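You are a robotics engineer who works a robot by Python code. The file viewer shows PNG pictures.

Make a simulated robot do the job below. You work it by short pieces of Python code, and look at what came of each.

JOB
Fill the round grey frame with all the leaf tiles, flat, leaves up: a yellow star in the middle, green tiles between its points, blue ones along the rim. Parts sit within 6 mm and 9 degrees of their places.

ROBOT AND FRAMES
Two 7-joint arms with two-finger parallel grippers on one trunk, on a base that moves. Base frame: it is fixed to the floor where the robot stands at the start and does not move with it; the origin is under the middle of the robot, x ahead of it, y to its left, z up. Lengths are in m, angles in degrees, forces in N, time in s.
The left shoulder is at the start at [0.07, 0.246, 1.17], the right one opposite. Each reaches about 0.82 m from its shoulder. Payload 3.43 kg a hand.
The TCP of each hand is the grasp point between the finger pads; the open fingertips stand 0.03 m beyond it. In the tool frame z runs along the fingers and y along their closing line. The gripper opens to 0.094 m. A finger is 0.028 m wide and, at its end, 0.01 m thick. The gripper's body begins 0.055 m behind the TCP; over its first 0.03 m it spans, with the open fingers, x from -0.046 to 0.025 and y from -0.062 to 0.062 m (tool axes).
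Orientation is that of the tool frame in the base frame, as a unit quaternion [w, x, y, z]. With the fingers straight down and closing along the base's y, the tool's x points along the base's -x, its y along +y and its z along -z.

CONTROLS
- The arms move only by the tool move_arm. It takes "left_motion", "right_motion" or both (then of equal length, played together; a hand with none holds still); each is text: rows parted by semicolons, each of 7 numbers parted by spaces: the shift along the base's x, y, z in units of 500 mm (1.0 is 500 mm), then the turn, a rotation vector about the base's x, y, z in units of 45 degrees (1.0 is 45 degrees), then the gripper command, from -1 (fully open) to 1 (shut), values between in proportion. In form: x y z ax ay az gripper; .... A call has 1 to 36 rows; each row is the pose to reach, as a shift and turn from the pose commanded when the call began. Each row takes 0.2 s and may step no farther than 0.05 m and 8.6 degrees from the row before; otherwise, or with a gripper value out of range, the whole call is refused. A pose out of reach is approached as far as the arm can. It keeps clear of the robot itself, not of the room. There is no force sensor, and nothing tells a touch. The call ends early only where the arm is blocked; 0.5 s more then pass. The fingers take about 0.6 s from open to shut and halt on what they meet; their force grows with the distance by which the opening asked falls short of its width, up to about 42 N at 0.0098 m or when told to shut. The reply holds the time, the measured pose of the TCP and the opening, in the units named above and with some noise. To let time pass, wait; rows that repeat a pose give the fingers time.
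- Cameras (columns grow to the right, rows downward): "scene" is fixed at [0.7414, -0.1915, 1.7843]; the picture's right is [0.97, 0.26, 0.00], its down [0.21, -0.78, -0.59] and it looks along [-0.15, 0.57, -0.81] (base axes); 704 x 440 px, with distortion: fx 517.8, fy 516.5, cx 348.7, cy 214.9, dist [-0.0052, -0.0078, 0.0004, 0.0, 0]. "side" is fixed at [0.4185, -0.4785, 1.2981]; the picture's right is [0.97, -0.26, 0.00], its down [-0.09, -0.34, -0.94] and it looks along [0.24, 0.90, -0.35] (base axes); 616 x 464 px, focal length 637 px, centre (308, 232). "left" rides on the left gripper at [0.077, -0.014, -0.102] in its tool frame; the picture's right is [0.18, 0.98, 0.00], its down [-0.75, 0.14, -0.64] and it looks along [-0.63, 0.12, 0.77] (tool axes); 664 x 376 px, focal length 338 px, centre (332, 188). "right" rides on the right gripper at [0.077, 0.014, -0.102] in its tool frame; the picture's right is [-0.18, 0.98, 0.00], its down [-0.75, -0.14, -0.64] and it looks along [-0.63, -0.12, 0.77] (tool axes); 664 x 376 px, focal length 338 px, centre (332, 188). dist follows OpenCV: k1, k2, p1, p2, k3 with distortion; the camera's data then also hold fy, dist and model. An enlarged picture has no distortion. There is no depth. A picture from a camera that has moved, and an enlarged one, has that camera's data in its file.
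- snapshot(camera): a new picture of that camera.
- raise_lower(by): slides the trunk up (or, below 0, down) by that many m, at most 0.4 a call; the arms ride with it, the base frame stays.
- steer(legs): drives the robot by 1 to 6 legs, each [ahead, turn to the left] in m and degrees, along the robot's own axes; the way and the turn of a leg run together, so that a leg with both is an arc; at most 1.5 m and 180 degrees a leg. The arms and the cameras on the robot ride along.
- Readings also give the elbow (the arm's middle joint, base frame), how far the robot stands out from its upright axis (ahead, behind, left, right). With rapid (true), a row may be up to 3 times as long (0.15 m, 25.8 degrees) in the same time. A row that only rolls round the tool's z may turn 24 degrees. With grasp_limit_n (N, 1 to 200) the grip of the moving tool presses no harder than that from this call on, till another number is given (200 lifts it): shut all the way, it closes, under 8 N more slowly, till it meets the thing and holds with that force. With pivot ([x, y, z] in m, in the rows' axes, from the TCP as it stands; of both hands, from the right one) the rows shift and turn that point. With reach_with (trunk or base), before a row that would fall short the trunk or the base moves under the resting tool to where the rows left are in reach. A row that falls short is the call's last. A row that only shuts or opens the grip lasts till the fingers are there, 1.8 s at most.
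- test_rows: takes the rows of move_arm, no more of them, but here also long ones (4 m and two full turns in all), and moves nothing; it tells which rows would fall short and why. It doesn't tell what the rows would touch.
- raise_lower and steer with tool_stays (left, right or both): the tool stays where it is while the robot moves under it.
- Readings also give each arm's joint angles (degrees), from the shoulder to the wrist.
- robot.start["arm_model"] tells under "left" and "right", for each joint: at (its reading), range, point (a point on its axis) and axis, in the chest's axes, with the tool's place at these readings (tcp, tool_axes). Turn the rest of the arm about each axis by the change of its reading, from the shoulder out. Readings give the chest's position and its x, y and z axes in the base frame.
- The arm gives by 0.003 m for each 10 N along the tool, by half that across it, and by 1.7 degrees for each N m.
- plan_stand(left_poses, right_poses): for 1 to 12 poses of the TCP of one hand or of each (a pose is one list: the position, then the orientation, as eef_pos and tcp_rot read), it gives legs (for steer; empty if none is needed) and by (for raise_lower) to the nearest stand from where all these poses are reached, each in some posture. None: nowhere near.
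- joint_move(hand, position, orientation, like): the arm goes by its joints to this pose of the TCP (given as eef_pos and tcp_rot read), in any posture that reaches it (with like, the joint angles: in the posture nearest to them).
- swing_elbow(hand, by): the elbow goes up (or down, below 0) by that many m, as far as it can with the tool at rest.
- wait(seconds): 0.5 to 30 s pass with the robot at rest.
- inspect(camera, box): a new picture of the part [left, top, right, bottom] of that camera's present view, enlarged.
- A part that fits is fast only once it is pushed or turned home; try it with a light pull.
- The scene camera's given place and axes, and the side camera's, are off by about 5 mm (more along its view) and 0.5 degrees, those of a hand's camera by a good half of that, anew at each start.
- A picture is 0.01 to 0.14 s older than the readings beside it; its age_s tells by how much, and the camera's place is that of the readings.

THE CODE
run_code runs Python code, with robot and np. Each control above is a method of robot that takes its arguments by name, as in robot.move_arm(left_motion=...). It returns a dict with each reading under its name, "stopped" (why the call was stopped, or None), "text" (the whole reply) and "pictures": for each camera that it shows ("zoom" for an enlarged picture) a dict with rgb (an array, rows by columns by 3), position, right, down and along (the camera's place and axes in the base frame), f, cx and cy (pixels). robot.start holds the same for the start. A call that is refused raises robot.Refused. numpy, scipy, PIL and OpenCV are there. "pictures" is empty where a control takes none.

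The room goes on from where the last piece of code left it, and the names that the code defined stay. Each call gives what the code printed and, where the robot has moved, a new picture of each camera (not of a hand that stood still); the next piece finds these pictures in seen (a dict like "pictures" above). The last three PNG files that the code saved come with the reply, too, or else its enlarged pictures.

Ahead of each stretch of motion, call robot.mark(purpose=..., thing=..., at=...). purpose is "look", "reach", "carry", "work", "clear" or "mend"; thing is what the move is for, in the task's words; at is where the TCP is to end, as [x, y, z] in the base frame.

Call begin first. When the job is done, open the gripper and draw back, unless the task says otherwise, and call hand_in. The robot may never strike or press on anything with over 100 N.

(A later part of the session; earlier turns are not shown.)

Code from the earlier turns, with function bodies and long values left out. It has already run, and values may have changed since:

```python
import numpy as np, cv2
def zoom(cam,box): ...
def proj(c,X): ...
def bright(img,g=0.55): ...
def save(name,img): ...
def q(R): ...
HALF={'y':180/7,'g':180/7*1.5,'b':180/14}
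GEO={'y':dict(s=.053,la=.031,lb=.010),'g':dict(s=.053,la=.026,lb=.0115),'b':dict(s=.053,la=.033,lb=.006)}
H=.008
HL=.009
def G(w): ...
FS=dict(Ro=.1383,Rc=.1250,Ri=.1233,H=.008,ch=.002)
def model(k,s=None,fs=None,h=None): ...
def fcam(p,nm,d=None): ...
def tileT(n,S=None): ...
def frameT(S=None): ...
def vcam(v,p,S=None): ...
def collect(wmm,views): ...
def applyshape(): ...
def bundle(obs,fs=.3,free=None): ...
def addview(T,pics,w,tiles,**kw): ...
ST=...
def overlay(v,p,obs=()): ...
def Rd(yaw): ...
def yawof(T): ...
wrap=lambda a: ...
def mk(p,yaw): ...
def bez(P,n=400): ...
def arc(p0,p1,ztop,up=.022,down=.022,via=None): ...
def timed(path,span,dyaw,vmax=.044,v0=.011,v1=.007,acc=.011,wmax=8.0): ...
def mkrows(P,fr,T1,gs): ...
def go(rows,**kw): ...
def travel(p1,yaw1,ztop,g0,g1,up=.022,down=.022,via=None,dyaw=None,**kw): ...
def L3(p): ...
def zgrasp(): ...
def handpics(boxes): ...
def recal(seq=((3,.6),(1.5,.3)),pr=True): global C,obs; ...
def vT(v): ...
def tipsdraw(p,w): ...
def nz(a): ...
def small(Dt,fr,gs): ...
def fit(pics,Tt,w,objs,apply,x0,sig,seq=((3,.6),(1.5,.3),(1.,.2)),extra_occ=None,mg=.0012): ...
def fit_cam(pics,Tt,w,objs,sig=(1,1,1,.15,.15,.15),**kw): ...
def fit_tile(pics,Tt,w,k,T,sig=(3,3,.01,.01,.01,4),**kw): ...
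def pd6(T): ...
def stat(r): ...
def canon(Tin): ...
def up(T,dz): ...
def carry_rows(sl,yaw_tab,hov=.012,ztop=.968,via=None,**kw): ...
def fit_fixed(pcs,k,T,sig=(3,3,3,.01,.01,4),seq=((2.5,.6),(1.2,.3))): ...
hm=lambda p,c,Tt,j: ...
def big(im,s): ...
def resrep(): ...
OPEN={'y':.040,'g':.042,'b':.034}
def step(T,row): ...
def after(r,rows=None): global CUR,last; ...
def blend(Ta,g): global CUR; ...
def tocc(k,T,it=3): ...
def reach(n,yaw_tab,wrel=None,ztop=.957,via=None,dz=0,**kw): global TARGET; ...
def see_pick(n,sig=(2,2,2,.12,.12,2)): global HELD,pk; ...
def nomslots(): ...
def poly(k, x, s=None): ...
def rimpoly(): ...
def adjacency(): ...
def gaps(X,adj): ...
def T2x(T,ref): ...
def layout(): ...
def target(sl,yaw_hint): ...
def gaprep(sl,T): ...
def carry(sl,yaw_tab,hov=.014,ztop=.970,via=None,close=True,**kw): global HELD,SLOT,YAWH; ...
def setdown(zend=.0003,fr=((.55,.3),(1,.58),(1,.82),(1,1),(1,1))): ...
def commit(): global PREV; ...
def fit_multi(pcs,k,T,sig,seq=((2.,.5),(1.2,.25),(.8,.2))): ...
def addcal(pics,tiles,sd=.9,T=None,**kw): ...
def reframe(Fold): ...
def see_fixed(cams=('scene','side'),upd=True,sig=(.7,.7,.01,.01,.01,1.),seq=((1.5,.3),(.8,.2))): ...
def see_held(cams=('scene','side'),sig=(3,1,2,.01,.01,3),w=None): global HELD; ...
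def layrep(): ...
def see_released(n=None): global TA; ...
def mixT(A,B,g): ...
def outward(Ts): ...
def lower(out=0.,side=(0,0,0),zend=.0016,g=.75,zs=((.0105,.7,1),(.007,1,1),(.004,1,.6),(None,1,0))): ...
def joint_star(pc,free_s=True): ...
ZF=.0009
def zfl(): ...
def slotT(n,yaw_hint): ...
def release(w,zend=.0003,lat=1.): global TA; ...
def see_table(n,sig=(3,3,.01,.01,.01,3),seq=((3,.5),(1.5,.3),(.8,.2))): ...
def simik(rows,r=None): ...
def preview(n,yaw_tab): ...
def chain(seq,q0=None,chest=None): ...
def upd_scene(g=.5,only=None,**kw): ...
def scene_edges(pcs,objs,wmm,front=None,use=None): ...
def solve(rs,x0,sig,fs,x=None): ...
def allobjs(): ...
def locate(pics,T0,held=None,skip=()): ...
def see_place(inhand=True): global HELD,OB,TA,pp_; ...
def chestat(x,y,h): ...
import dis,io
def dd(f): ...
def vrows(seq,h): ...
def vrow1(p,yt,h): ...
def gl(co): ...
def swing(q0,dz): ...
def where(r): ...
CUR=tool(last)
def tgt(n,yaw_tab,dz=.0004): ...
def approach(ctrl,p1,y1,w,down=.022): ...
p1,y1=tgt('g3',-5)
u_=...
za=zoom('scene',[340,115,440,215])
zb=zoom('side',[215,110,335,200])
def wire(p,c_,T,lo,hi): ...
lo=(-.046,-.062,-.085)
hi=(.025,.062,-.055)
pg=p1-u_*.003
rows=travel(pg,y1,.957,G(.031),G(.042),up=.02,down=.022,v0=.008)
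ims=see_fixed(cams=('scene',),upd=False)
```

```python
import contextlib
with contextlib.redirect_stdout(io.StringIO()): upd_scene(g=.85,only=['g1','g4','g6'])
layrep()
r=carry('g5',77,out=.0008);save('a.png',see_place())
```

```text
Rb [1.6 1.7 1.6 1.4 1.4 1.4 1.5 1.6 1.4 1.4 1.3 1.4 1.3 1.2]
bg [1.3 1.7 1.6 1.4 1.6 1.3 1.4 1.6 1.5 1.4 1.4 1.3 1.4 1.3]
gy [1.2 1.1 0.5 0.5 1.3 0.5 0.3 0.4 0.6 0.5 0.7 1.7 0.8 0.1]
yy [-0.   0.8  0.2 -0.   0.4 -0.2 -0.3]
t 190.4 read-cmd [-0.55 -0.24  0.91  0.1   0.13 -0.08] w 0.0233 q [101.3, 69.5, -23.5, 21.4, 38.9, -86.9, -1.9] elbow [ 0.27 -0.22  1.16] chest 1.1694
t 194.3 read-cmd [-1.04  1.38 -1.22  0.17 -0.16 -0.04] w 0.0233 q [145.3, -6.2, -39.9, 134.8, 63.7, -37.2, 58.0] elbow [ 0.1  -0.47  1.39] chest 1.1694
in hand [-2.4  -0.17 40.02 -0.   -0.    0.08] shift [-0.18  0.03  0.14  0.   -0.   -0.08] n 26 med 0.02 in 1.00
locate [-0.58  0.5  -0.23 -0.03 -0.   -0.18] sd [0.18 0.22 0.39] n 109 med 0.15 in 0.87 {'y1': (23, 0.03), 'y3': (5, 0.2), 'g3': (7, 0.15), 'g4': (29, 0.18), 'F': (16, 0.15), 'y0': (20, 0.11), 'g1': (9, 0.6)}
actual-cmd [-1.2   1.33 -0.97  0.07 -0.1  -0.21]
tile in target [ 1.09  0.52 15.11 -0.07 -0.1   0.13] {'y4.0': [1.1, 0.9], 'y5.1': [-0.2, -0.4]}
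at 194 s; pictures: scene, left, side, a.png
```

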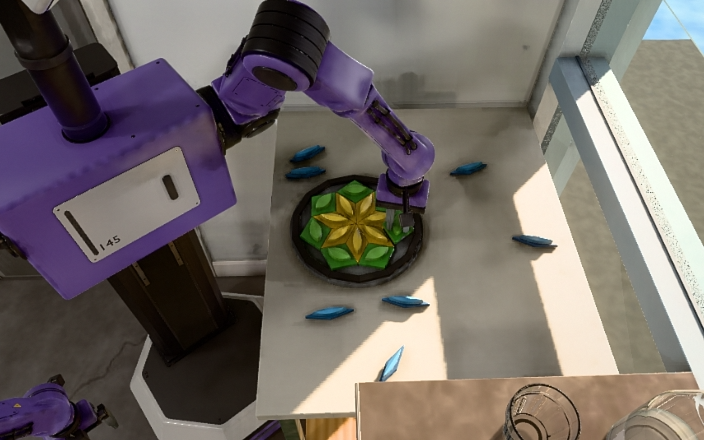

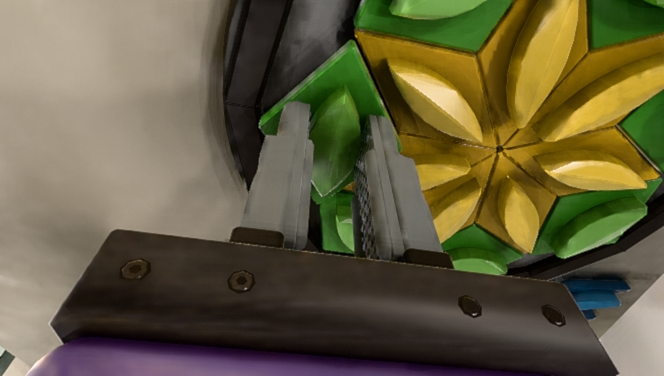

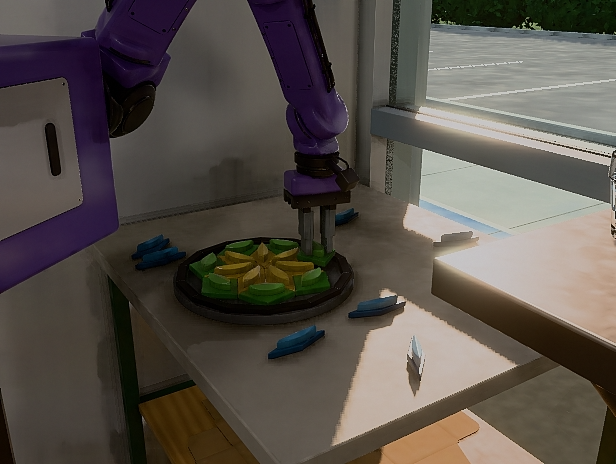

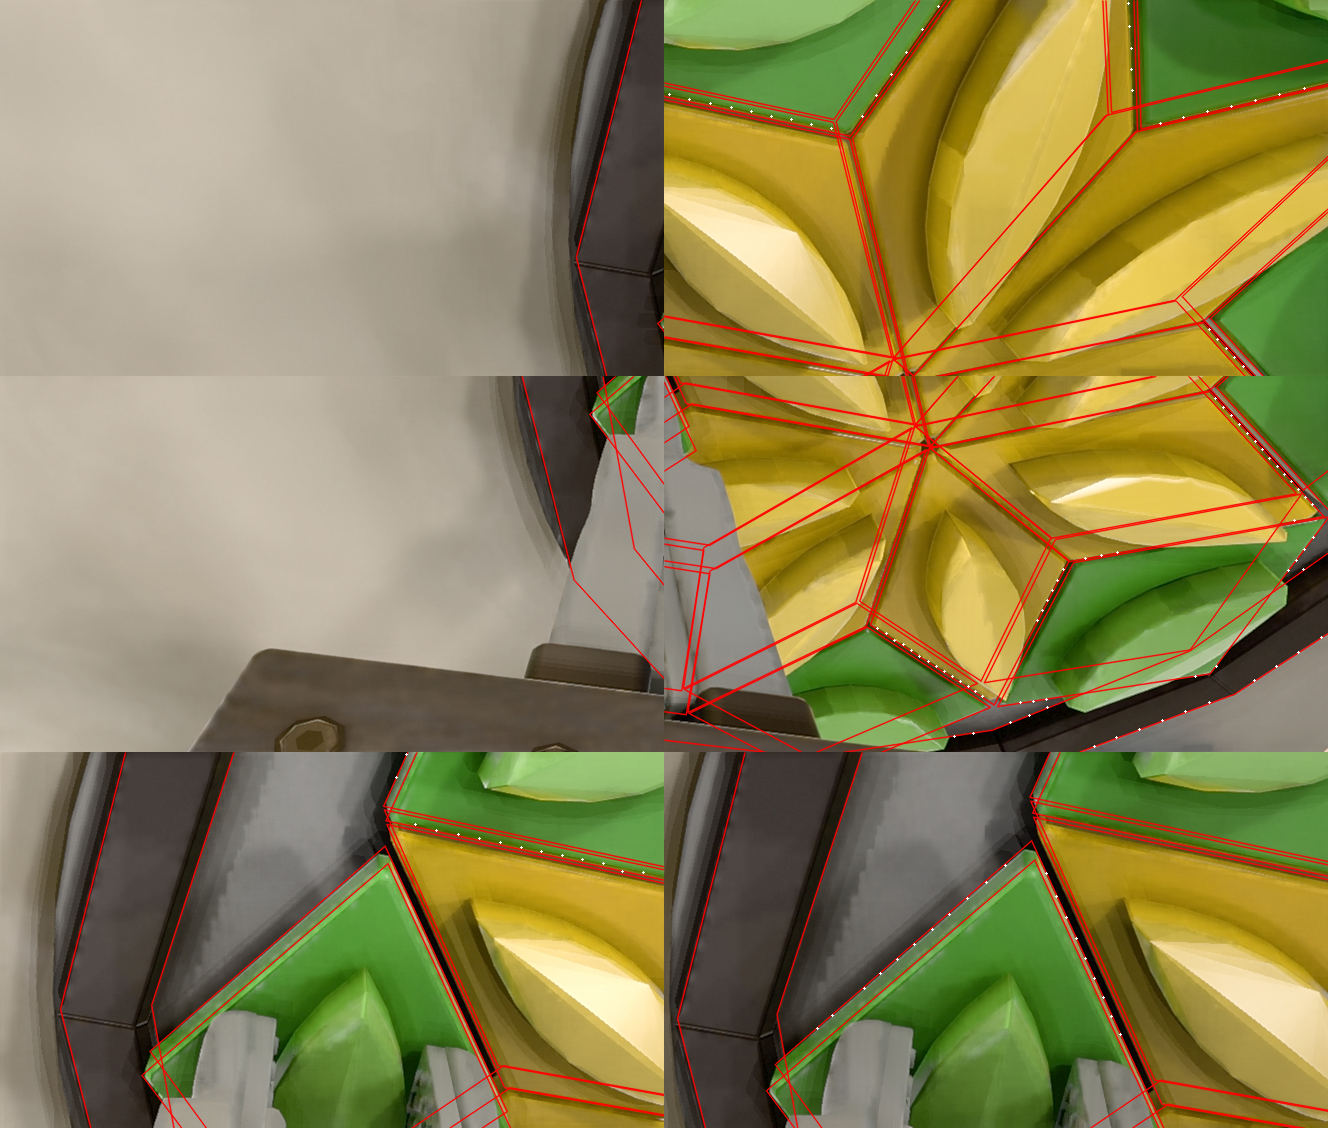

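```python
r=lower(out=.0006,g=.75,zend=.001);save('a.png',see_place(inhand=False))
```

```text
rows mm [[0.6, -0.5, -4.6], [0.8, -0.7, -8.1], [0.6, -0.7, -11.6], [0.2, -0.8, -14.1]] -0.07
t 195.4 read-cmd [ 0.06  0.59 -2.13  0.08 -0.08 -0.03] w 0.0233 q [143.0, -4.4, -38.6, 134.1, 66.2, -34.7, 54.7] elbow [ 0.11 -0.47  1.39] chest 1.1717
locate [-0.59  0.41  1.07  0.11  0.06 -0.08] sd [0.15 0.22 0.38] n 66 med 0.05 in 0.98 {'y3': (6, 0.06), 'g3': (5, 0.04), 'g4': (30, 0.05), 'y0': (15, 0.08), 'y1': (10, 0.04)}
actual-cmd [-0.56  0.76 -0.21  0.16  0.01 -0.1 ]
tile in target [-0.4  -0.31  0.24 -0.16  0.01 -0.05] {'y4.0': [0.7, 0.7], 'y5.1': [1.3, 1.3]}
at 195 s; pictures: scene, left, side, a.png
```

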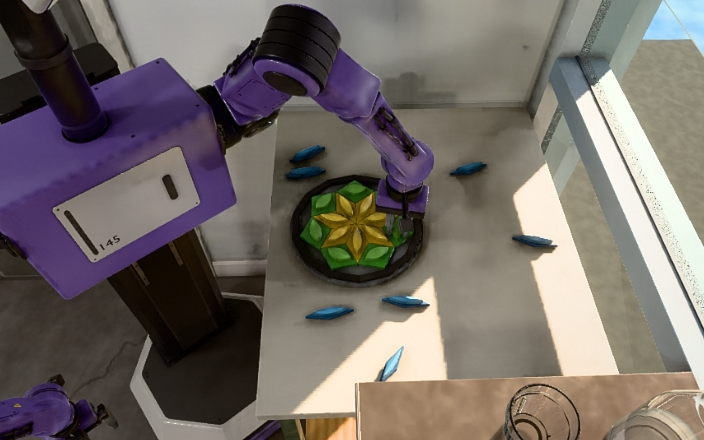

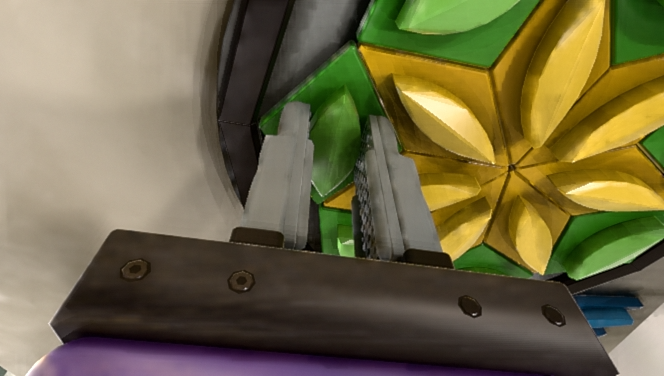

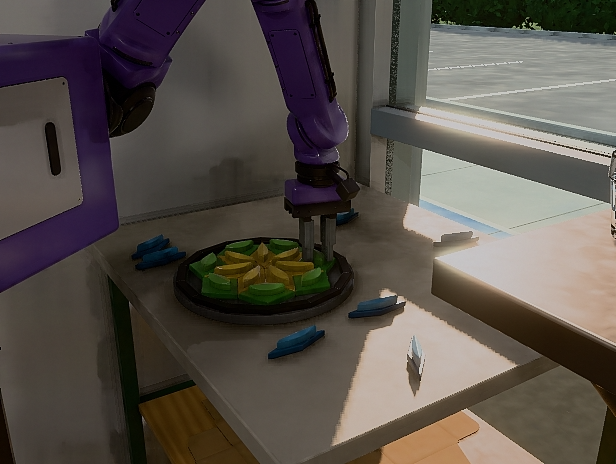

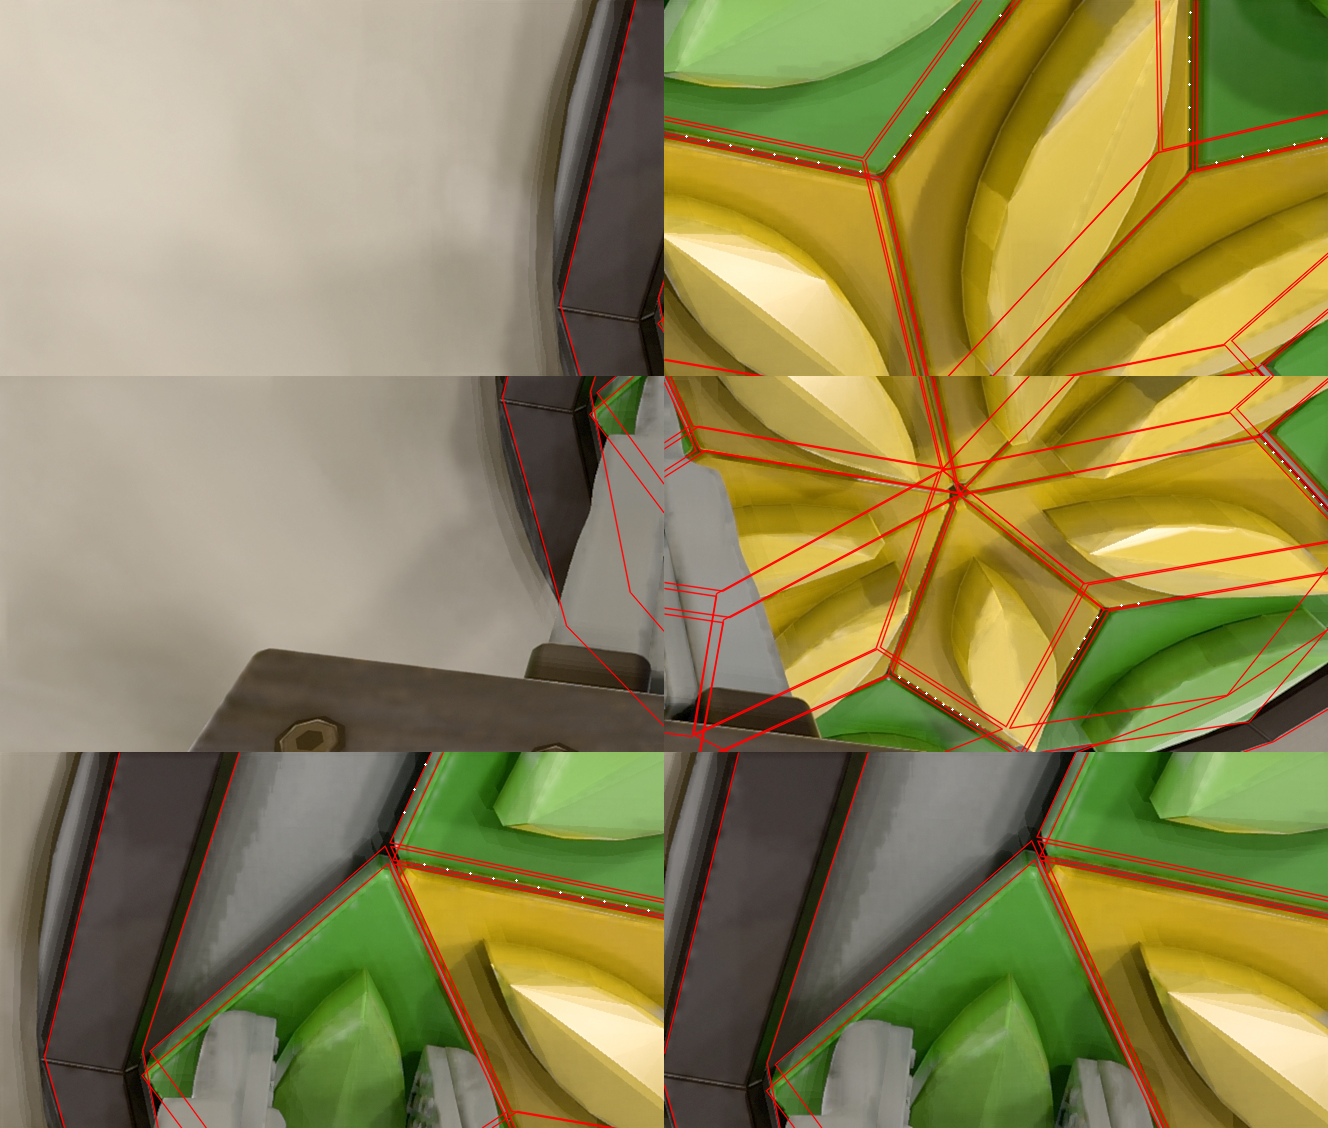

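```python
r=release(.031,zend=.0006,lat=0.)
print('H',H,'HL',HL,'FS',FS,'GEO',GEO,'HALF',HALF,'ZF',ZF,{k_:np.round(v_,2).tolist() for k_,v_ in ST.items() if not k_.startswith(('t_','v'))})
SA=[('b3',16),('sb4',52),('b4',-15),('sb3',0),('b5',-8),('sb5',-77),('b7',-125)]
SB=[('b3',16),('sb4',52),('b4',-15),('sb3',0),('b7',-125),('sb5',-77),('b5',-8)]
for S_ in(SA,SB): qq=chain(S_);print()
dd(model);dd(applyshape)
```

```text
t 195.9 read-cmd [-0.94  0.53 -0.53  0.08 -0.08 -0.03] w 0.0315 q [143.0, -4.2, -38.7, 134.1, 66.2, -34.7, 54.5] elbow [ 0.11 -0.47  1.39] chest 1.1717
H 0.008708390152602448 HL 0.009 FS {'Ro': np.float64(0.14001809440635815), 'Rc': np.float64(0.1260032003878786), 'Ri': np.float64(0.12452042848970105), 'H': np.float64(0.007869224378432843), 'ch': 0.002} GEO {'y': {'s': np.float64(0.0540380229708973), 'la': 0.031, 'lb': 0.01}, 'g': {'s': np.float64(0.054127573255785544), 'la': 0.026, 'lb': 0.0115}, 'b': {'s': np.float64(0.052252305382944876), 'la': 0.033, 'lb': 0.006}} HALF {'y': 25.714285714285715, 'g': 38.57142857142857, 'b': 12.857142857142858} ZF 0.0009 {'dE': [-1.24, -1.3, 0.58, 0.13, 0.13, -0.1], 'scene': [5.21, 1.71, -2.6, 0.11, -0.0, -0.13], 'side': [1.28, -1.52, -6.16, -0.18, 0.21, 0.18], 'z': [861.4, 876.41], 'F': [596.93, 430.48, 106.82], 's': [54.04, 54.13, 52.25], 'h': [8.71, 0.81], 'fs': [140.02, 126.0, 124.52, 7.87], 'pad': [1.2]}
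  b3 16 [140.  37. -57.  90.  38. -50.  -0.] elbow [ 0.24 -0.32  1.33] max y -0.32 min|j6| 36
 sb4 52 [144.  -8. -32. 131.  61. -36.  43.] elbow [ 0.09 -0.48  1.39] max y -0.32 min|j6| 36
  b4 -15 [113.  32. -31.  51.  40. -71.   7.] elbow [ 0.27 -0.4   1.24] max y -0.40 min|j6| 38
 sb3 0 [155. -10. -14. 141.  50. -25.   9.] elbow [ 0.05 -0.46  1.42] max y -0.40 min|j6| 25
  b5 -8 [140.  -7. -18. 117.  44. -36.  13.] elbow [ 0.1  -0.5   1.38] max y -0.45 min|j6| 26
 sb5 -77 [161.  19. -43. 132.   7. -25. -65.] elbow [ 0.15 -0.33  1.42] max y -0.33 min|j6| 25
  b7 -125 [135.  -4.   1. 100.  15. -41. -62.] elbow [ 0.12 -0.51  1.36] max y -0.34 min|j6| 25

  b3 16 [140.  37. -57.  90.  38. -50.  -0.] elbow [ 0.24 -0.32  1.33] max y -0.32 min|j6| 36
 sb4 52 [144.  -8. -32. 131.  61. -36.  43.] elbow [ 0.09 -0.48  1.39] max y -0.32 min|j6| 36
  b4 -15 [113.  32. -31.  51.  40. -71.   7.] elbow [ 0.27 -0.4   1.24] max y -0.40 min|j6| 38
 sb3 0 [155. -10. -14. 141.  50. -25.   9.] elbow [ 0.05 -0.46  1.42] max y -0.40 min|j6| 25
  b7 -125 [135.  -1.   3. 100.   7. -41. -56.] elbow [ 0.13 -0.5   1.36] max y -0.45 min|j6| 26
 sb5 -77 [159.  18. -43. 132.  11. -25. -69.] elbow [ 0.15 -0.34  1.42] max y -0.34 min|j6| 25
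  b5 -8 [139. -11. -21. 117.  52. -38.   8.] elbow [ 0.09 -0.51  1.37] max y -0.35 min|j6| 26

## model (k, s=None, fs=None, h=None, b=None) 
 
 k 'F' compare_op:bool(==) pop_jump_if_false:to L4 
 fs copy to_bool pop_jump_if_true:to L1 pop_top FS =>f np .linspace + NULL|self 0.1 0.9 9 call3 =>ts 
 f 'Ro' [] 0 T2 f 'Ro' [] f 'H' [] T2 f 'Rc' [] f 'H' [] T2 f 'Ri' [] f 'H' [] f 'ch' [] - T2 f 'Ri' [] 0 T2 T5 get_iter a swap L0 swap get_iter for_iter:to L3 =>a edgepts + NULL ring + NULL a call_function_ex ts call2 list_append jump_backward:to L2 end_for pop_top =>L =>a jump_forward:to L11 
 L0 =>L 
 tilerings + NULL k, s h, b call4 get_iter for_iter:to L10 =>V 
 np .linspace + NULL|self k 'b' compare_op:bool(==) pop_jump_if_false:to L6 0.17 jump_forward:to L7 0.09 0.94 14 call3 =>ts 
 ((0, 1), (2, 1), (2, 3), (0, 3)) get_iter for_iter:to L9 unpack_sequence =>i, j 
 V, j [] V, i [] - =>d, L .append + NULL|self V, i [] ts None None sl None T2 [] d * + np .tile + NULL|self d np .linalg .norm + NULL|self d call1 / len + NULL ts call1 1 T2 call2 T2 call1 pop_top jump_backward:to L8 
 end_for pop_top jump_backward:to L5 
 end_for pop_top 
 np .vstack + NULL|self L get_iter l swap L0 swap get_iter for_iter:to L13 =>l, l 0 [] list_append jump_backward:to L12 end_for pop_top swap =>l call1 np .vstack + NULL|self L get_iter l swap L0 swap get_iter for_iter:to L15 =>l, l 1 [] list_append jump_backward:to L14 end_for pop_top swap =>l call1 T2 return_value 
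 swap pop_top 
 swap =>a reraise 
 swap pop_top 
 swap =>l reraise 
 swap pop_top 
 swap =>l reraise
## applyshape () 
 
 zip + NULL 'ygb' ST 's' [] call2 get_iter for_iter:to L2 unpack_sequence =>k, s s 0.001 * GEO k [] 's' => jump_backward:to L1 end_for pop_top 
 FS .update + NULL|self ST 'fs' [] 0 [] 0.001 * ST 'fs' [] 1 [] 0.001 * ST 'fs' [] 2 [] 0.001 * ST 'fs' [] 3 [] 0.001 * ('Ro', 'Rc', 'Ri', 'H') call_kw pop_top 
 ST 'h' [] 0 [] 0.001 * globals + NULL call0 'H' => ST 'h' [] 1 [] 0.001 * globals + NULL call0 'BV' => return_const:None
at 196 s; pictures: scene, left, side
```

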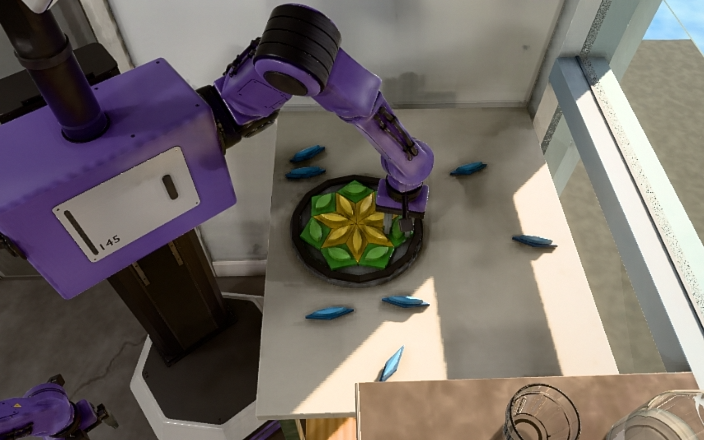

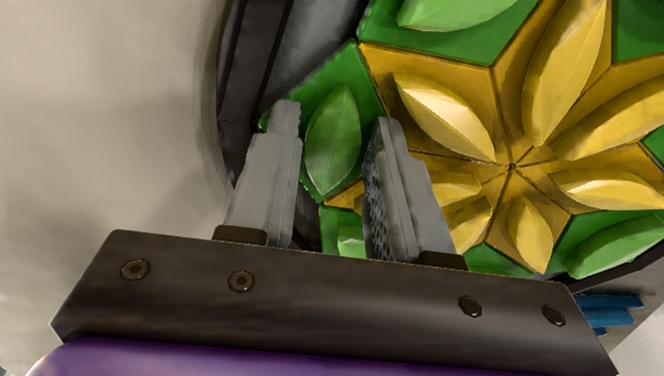

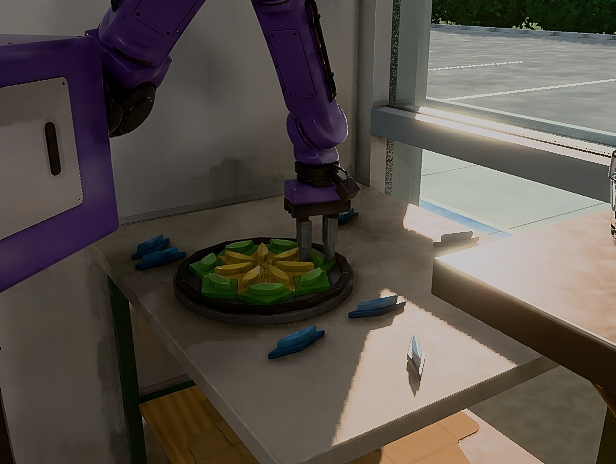

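```python
ims=[];TF={}
for n in ['b3','b4','b5','b7','b6','b1','b2']:
    T1,im=see_table(n);TF[n]=T2x(T1,ST['t_'+n]);ims.append(im[80:340,130:570])
ims.append(ims[0]*0);ims.append(ims[0]*0)
save('a.png',np.vstack([np.hstack(ims[i:i+3]) for i in(0,3,6)]))
```

```text
b3 [-0.99 -0.42 -0.    0.   -0.   -0.13] n 40 med 0.03 in 0.95
b4 [-0.07 -0.09  0.   -0.   -0.    0.07] n 40 med 0.02 in 1.00
b5 [ 0.34  0.03 -0.   -0.    0.   -0.12] n 40 med 0.03 in 1.00
b7 [ 0.14  0.06 -0.    0.   -0.    0.03] n 50 med 0.03 in 0.94
b6 [ 0.17  0.08 -0.    0.    0.    0.01] n 40 med 0.03 in 1.00
b1 [-1.94 -0.49  0.    0.   -0.    0.09] n 41 med 0.06 in 0.93
b2 [-0.19 -0.55  0.    0.   -0.    0.18] n 40 med 0.04 in 0.90
at 196 s; pictures: a.png
```

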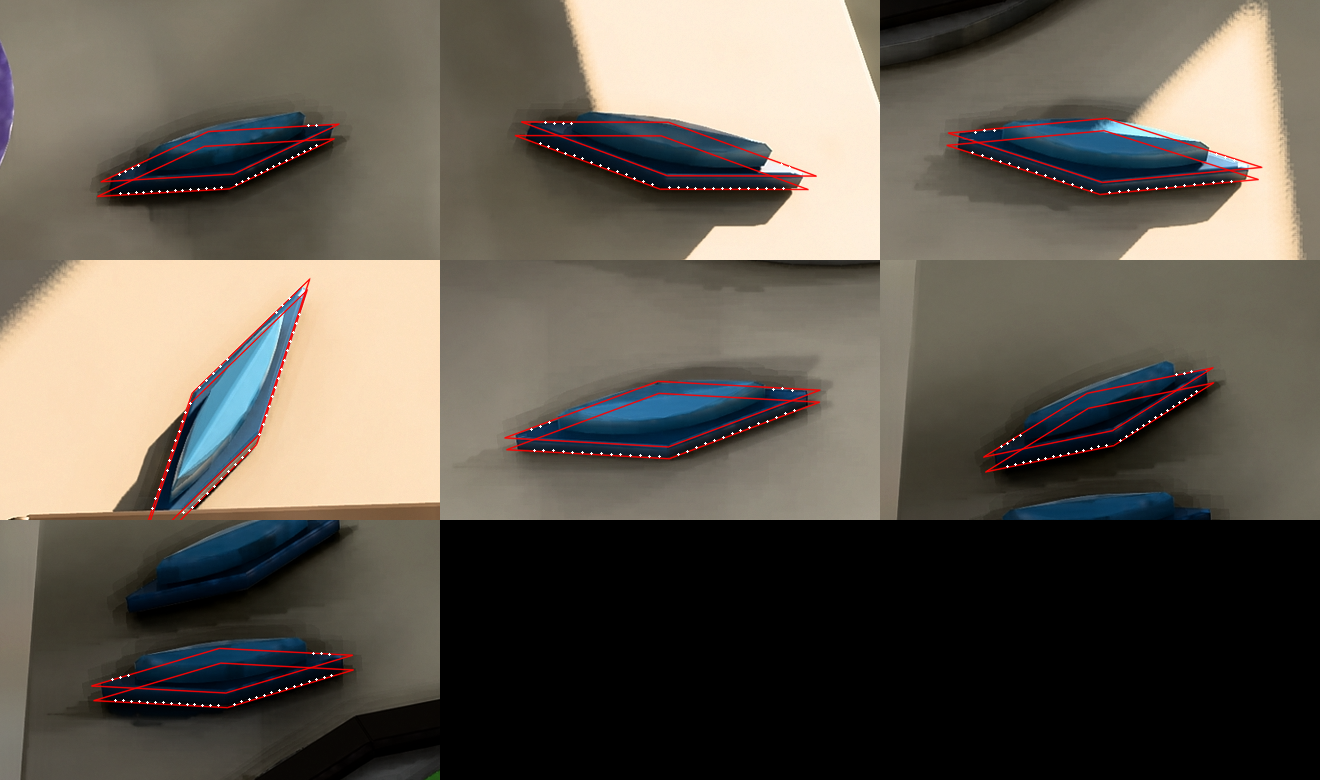

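```python
for n in TF: ST['t_'+n]=TF[n]
OPEN['b']=.032
r=reach('b3',16,dz=.0004);save('a.png',see_pick('b3'))
```

```text
t 199.0 read-cmd [-0.26  0.05  1.11  0.06 -0.22 -0.08] w 0.0315 q [140.6, 38.1, -56.2, 90.1, 36.3, -48.0, -0.2] elbow [ 0.24 -0.31  1.33] chest 1.1714
b3 in tool [-0.27 -0.82 38.3   0.   -0.    0.03] sd [0.33 0.07 0.66] n 55 med 0.02 in 1.00
at 199 s; pictures: scene, left, side, a.png
```

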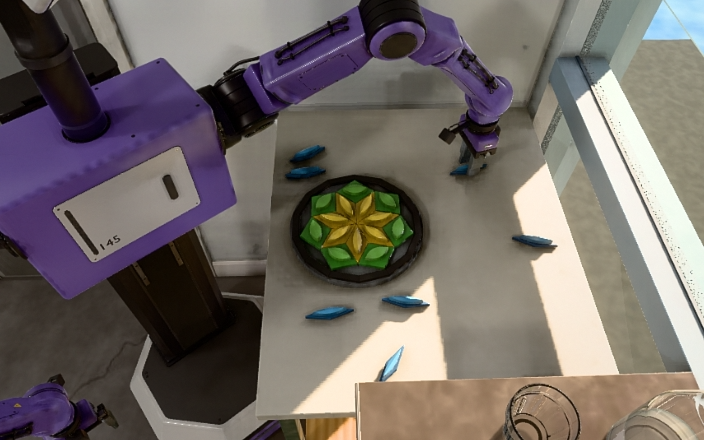

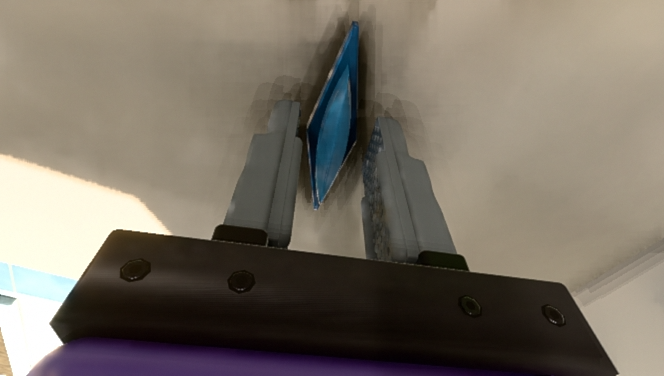

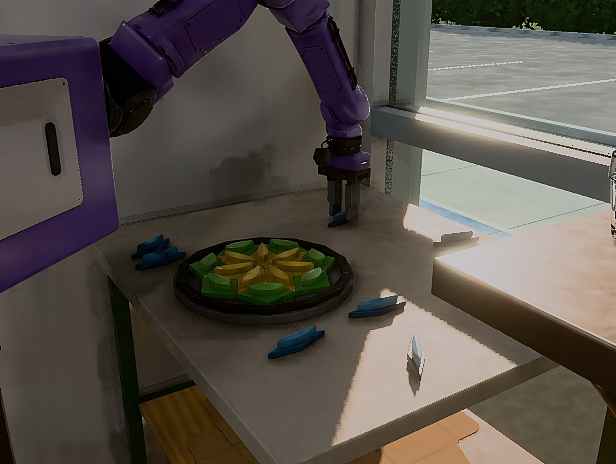

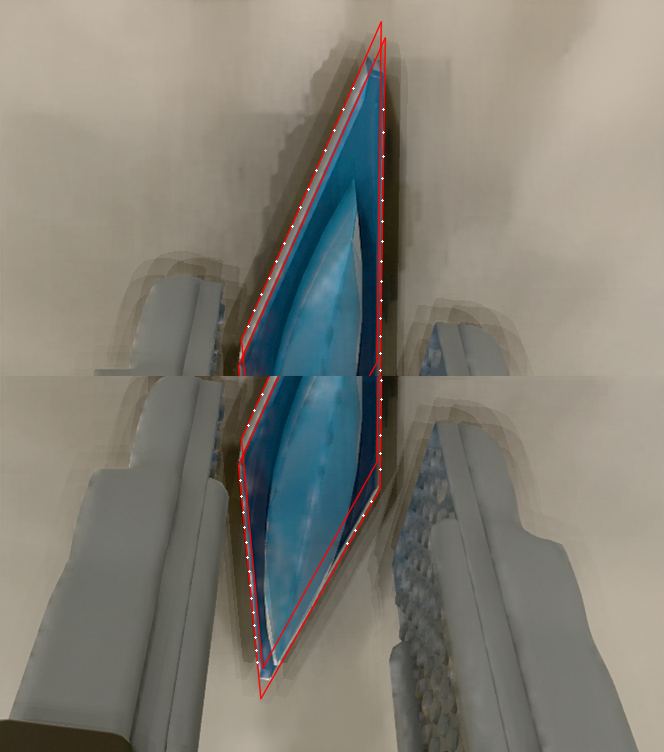

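```python
zs_=[]
for i in range(6):
    s_=robot.snapshot(camera='side')
    if 'left_eef_pos' in s_: zs_.append(s_['left_eef_pos'])
print(np.array(zs_).mean(0) if zs_ else list(s_.keys()),CUR[:3,3])
za=zoom('side',[295,180,398,257]);zb=zoom('scene',[410,130,528,204])
save('b.png',np.vstack([bright(za['rgb']),bright(zb['rgb'])[:,:616]]))
for s_ in [52.25,52.5,52.75]:
    ST['s'][2]=s_;applyshape();_=see_pick('b3')
    for n in ['b7','b5']: _=see_table(n)
```

```text
['stopped', 'text', 'taken', 'pictures'] [0.8087 0.6651 0.902 ]
b3 in tool [-0.26 -0.82 38.29  0.   -0.    0.03] sd [0.33 0.07 0.66] n 55 med 0.02 in 1.00
b7 [-0.  0. -0.  0. -0. -0.] n 50 med 0.04 in 0.94
b5 [-0.    0.01 -0.   -0.    0.   -0.01] n 40 med 0.03 in 1.00
b3 in tool [-0.59 -0.76 38.81  0.   -0.    0.02] sd [0.33 0.07 0.65] n 55 med 0.01 in 1.00
b7 [ 0.    0.01 -0.    0.    0.    0.03] n 51 med 0.03 in 0.96
b5 [-0.11  0.05 -0.    0.    0.   -0.06] n 40 med 0.03 in 1.00
b3 in tool [-0.91 -0.7  39.34  0.    0.    0.01] sd [0.33 0.07 0.65] n 55 med 0.01 in 1.00
b7 [ 0.    0.02 -0.    0.    0.    0.07] n 51 med 0.08 in 0.96
b5 [-0.04  0.1  -0.    0.    0.   -0.03] n 40 med 0.04 in 1.00
at 199 s; pictures: b.png
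```

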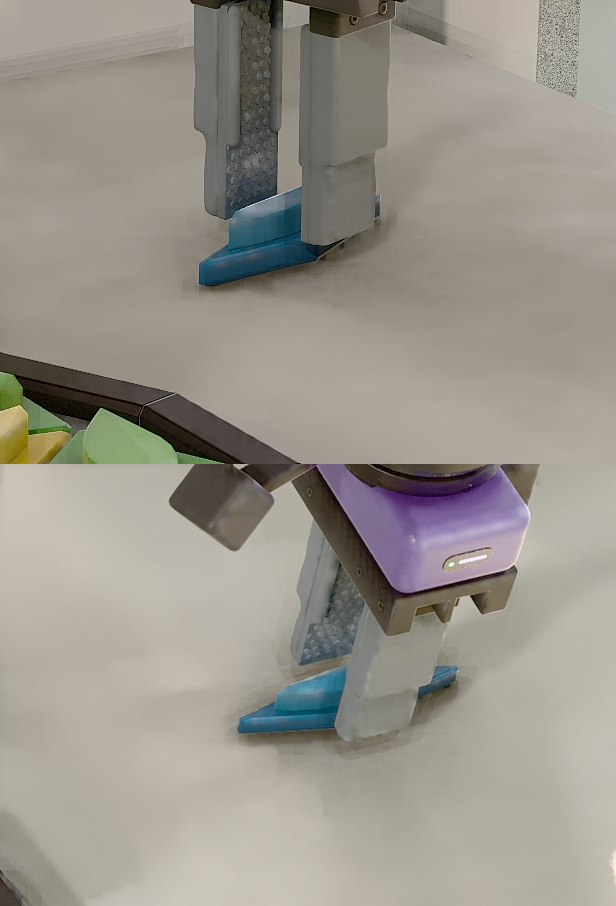

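```python
ST['s'][2]=52.45;applyshape()
d_=CUR[:3,:3]@np.array([0,-.0007,-.0016])
r=go([list(d_/.5)+[0,0,0,G(.032)]]);save('a.png',see_pick('b3'))
with contextlib.redirect_stdout(io.StringIO()): ims=upd_scene(g=.7,only=['g5','g4','g6','g1','g0','g2','g3'])
save('b.png',np.vstack([np.hstack(ims[:2]),np.hstack(ims[2:4])]));layrep()
```

```text
t 199.7 read-cmd [-0.1   0.5   0.61  0.1  -0.33 -0.08] w 0.0315 q [140.8, 37.8, -56.3, 90.3, 36.3, -48.1, -0.1] elbow [ 0.24 -0.31  1.33] chest 1.1714
b3 in tool [-0.92 -0.02 40.48  0.    0.    0.07] sd [0.33 0.08 0.66] n 54 med 0.02 in 1.00
Rb [1.5 1.7 1.5 1.3 1.4 1.3 1.5 1.6 1.3 1.4 1.3 1.3 1.3 1.1]
bg [1.3 1.7 1.5 1.3 1.5 1.3 1.4 1.6 1.5 1.3 1.3 1.3 1.4 1.2]
gy [1.3 1.2 0.5 0.4 1.3 0.6 0.2 0.3 0.7 0.5 0.7 1.8 1.1 0.1]
yy [-0.   0.8  0.2 -0.   0.4 -0.2 -0.3]
at 200 s; pictures: scene, side, a.png, b.png
```

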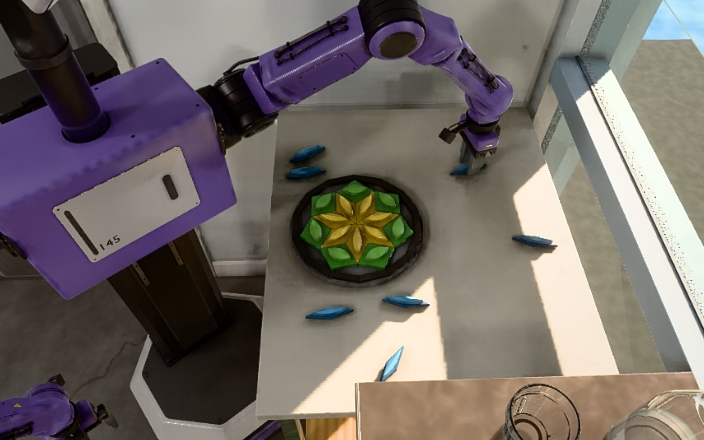

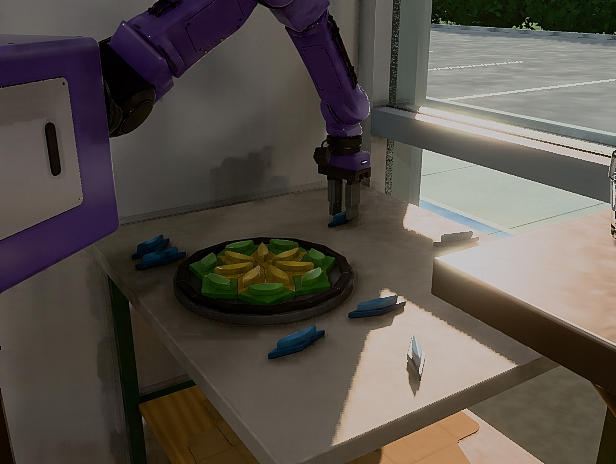

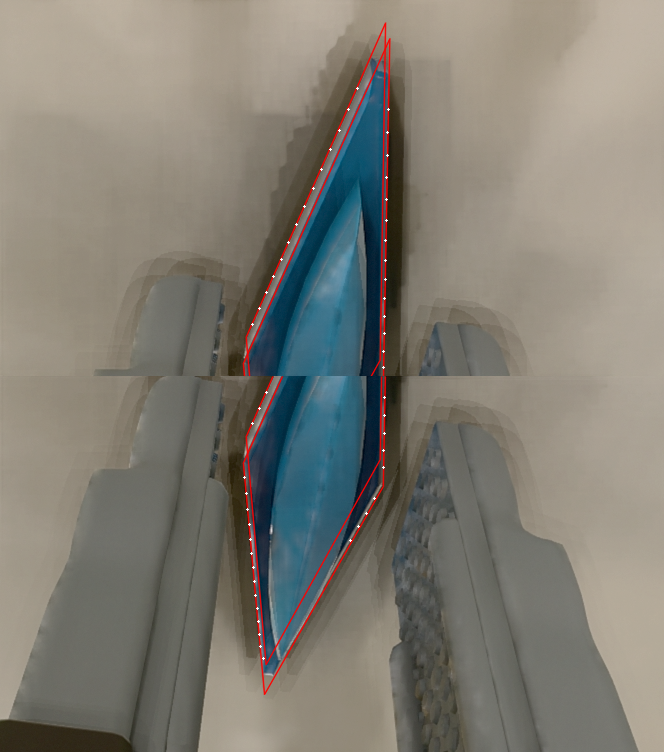

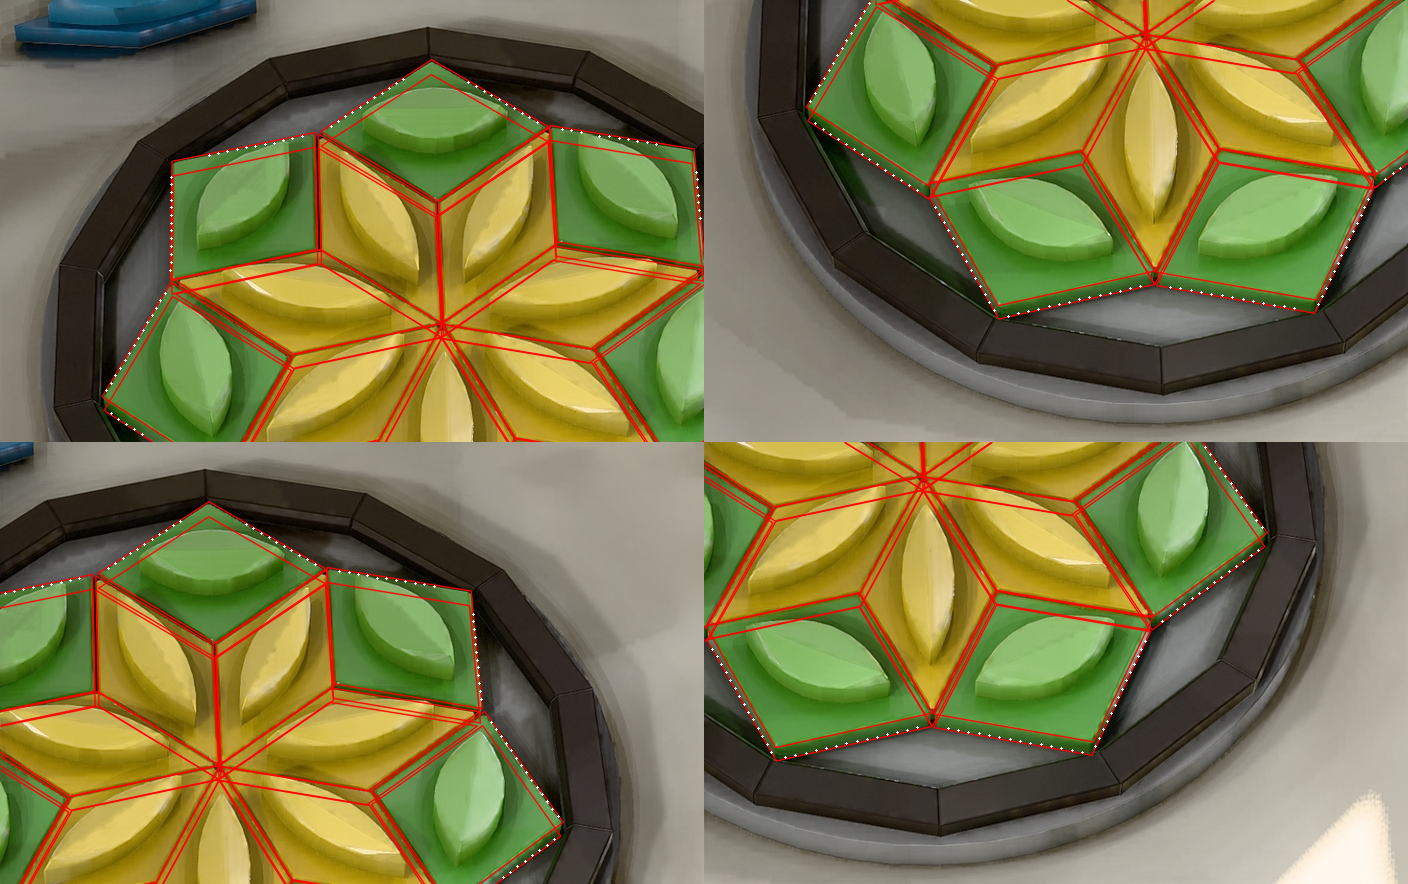

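```python
r=carry('b4',52,out=.0002);save('a.png',see_place())
```

```text
t 201.6 read-cmd [-0.35  0.34  0.91  0.06 -0.22 -0.08] w 0.0107 q [140.7, 37.9, -56.2, 90.2, 36.3, -48.2, 0.0] elbow [ 0.24 -0.31  1.33] chest 1.1714
t 204.8 read-cmd [ 1.15 -0.14  0.19 -0.13  0.19  0.02] w 0.0107 q [145.2, -8.7, -32.6, 131.0, 60.2, -37.7, 44.1] elbow [ 0.09 -0.48  1.39] chest 1.1712
in hand [-0.48 -0.37 40.49 -0.   -0.   -0.03] shift [-0.44 -0.17 -0.01  0.   -0.    0.03] n 21 med 0.02 in 1.00
locate [-0.41  1.31  1.34 -0.01  0.02 -0.04] sd [0.21 0.23 0.44] n 93 med 0.11 in 0.86 {'y3': (7, 0.12), 'g3': (7, 0.11), 'g4': (29, 0.02), 'F': (9, 0.24), 'y6': (3, 0.46), 'y0': (15, 0.07), 'y4': (3, 0.11), 'g0': (3, 0.35), 'g1': (3, 0.29), 'g6': (11, 0.61), 'g5': (3, 0.15)}
actual-cmd [ 0.28  1.22  1.46 -0.09  0.14 -0.02]
tile in target [-0.82  0.92 12.53  0.09  0.14  0.05] {'g4.0': [0.4, 0.2], 'g5.1': [0.5, 0.6], 'R.2': [2.1, 1.9], 'R.3': [2.5, 2.4]}
at 205 s; pictures: scene, left, side, a.png
```

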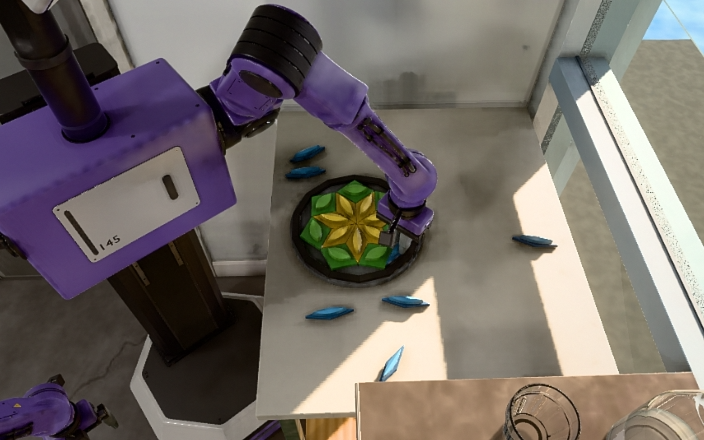

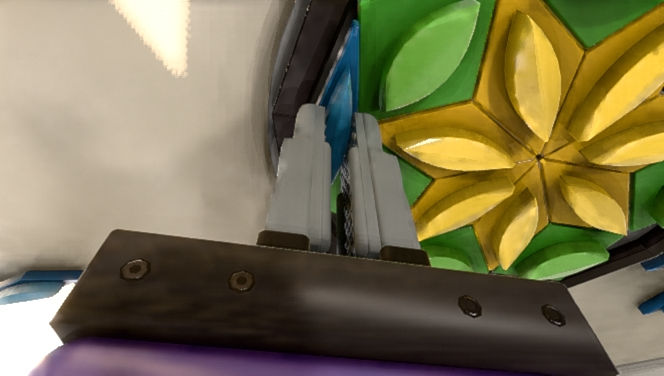

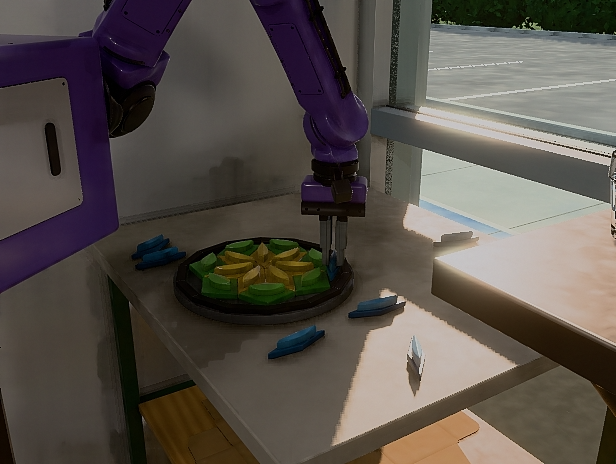

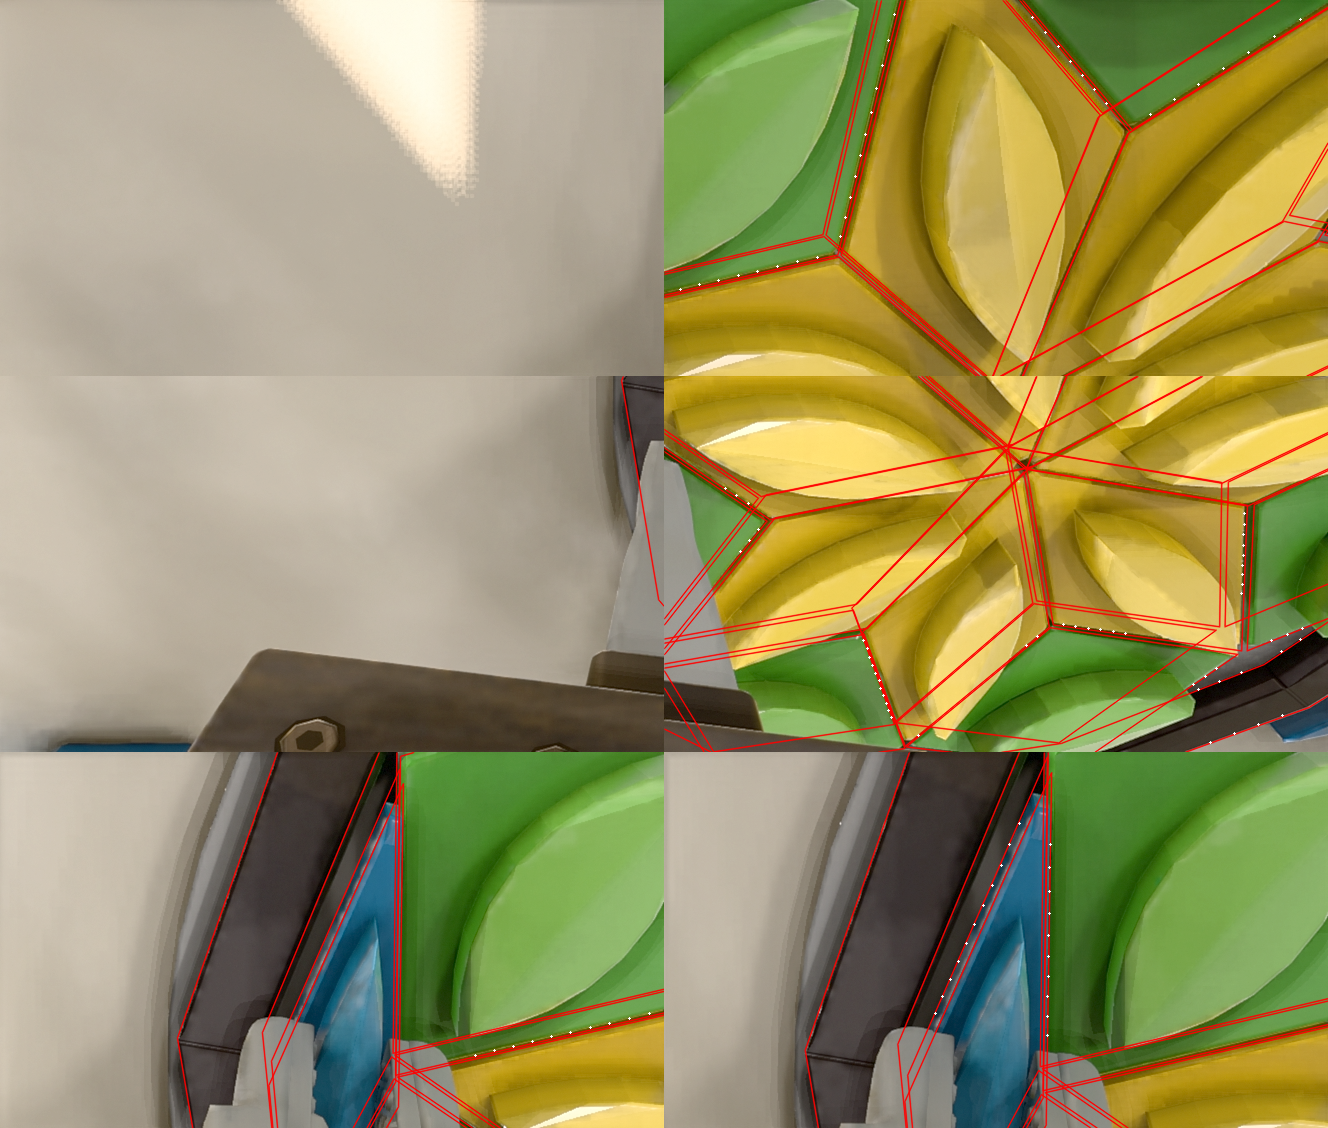

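```python
ZB=((.0115,.9,1),(.009,1,1),(.005,1,1),(None,1,0))
r=lower(out=.0001,g=.8,zs=ZB);save('a.png',see_place(inhand=False))
```

```text
rows mm [[0.9, 0.4, -1.0], [1.0, 0.4, -3.5], [1.0, 0.4, -7.5], [0.9, 0.4, -11.7]] -0.05
t 206.2 read-cmd [ 0.85  0.07  0.46 -0.06  0.1  -0.03] w 0.0107 q [143.5, -6.9, -31.8, 130.3, 60.7, -35.4, 42.5] elbow [ 0.1  -0.48  1.39] chest 1.1713
locate [-0.23  0.64  1.3   0.01  0.02 -0.08] sd [0.19 0.23 0.39] n 83 med 0.06 in 0.92 {'y3': (8, 0.08), 'g3': (5, 0.1), 'g4': (32, 0.05), 'F': (4, 0.31), 'y0': (15, 0.05), 'y4': (4, 0.07), 'g0': (3, 0.27), 'g6': (9, 0.45), 'g5': (3, 0.2)}
actual-cmd [ 0.28  0.69  1.58 -0.03  0.08 -0.09]
tile in target [-0.03 -0.32  0.67  0.03  0.08  0.07] {'g4.0': [1.8, 1.6], 'g5.1': [1.5, 1.6], 'R.2': [1.0, 0.9], 'R.3': [1.2, 1.0]}
at 206 s; pictures: scene, left, side, a.png
```

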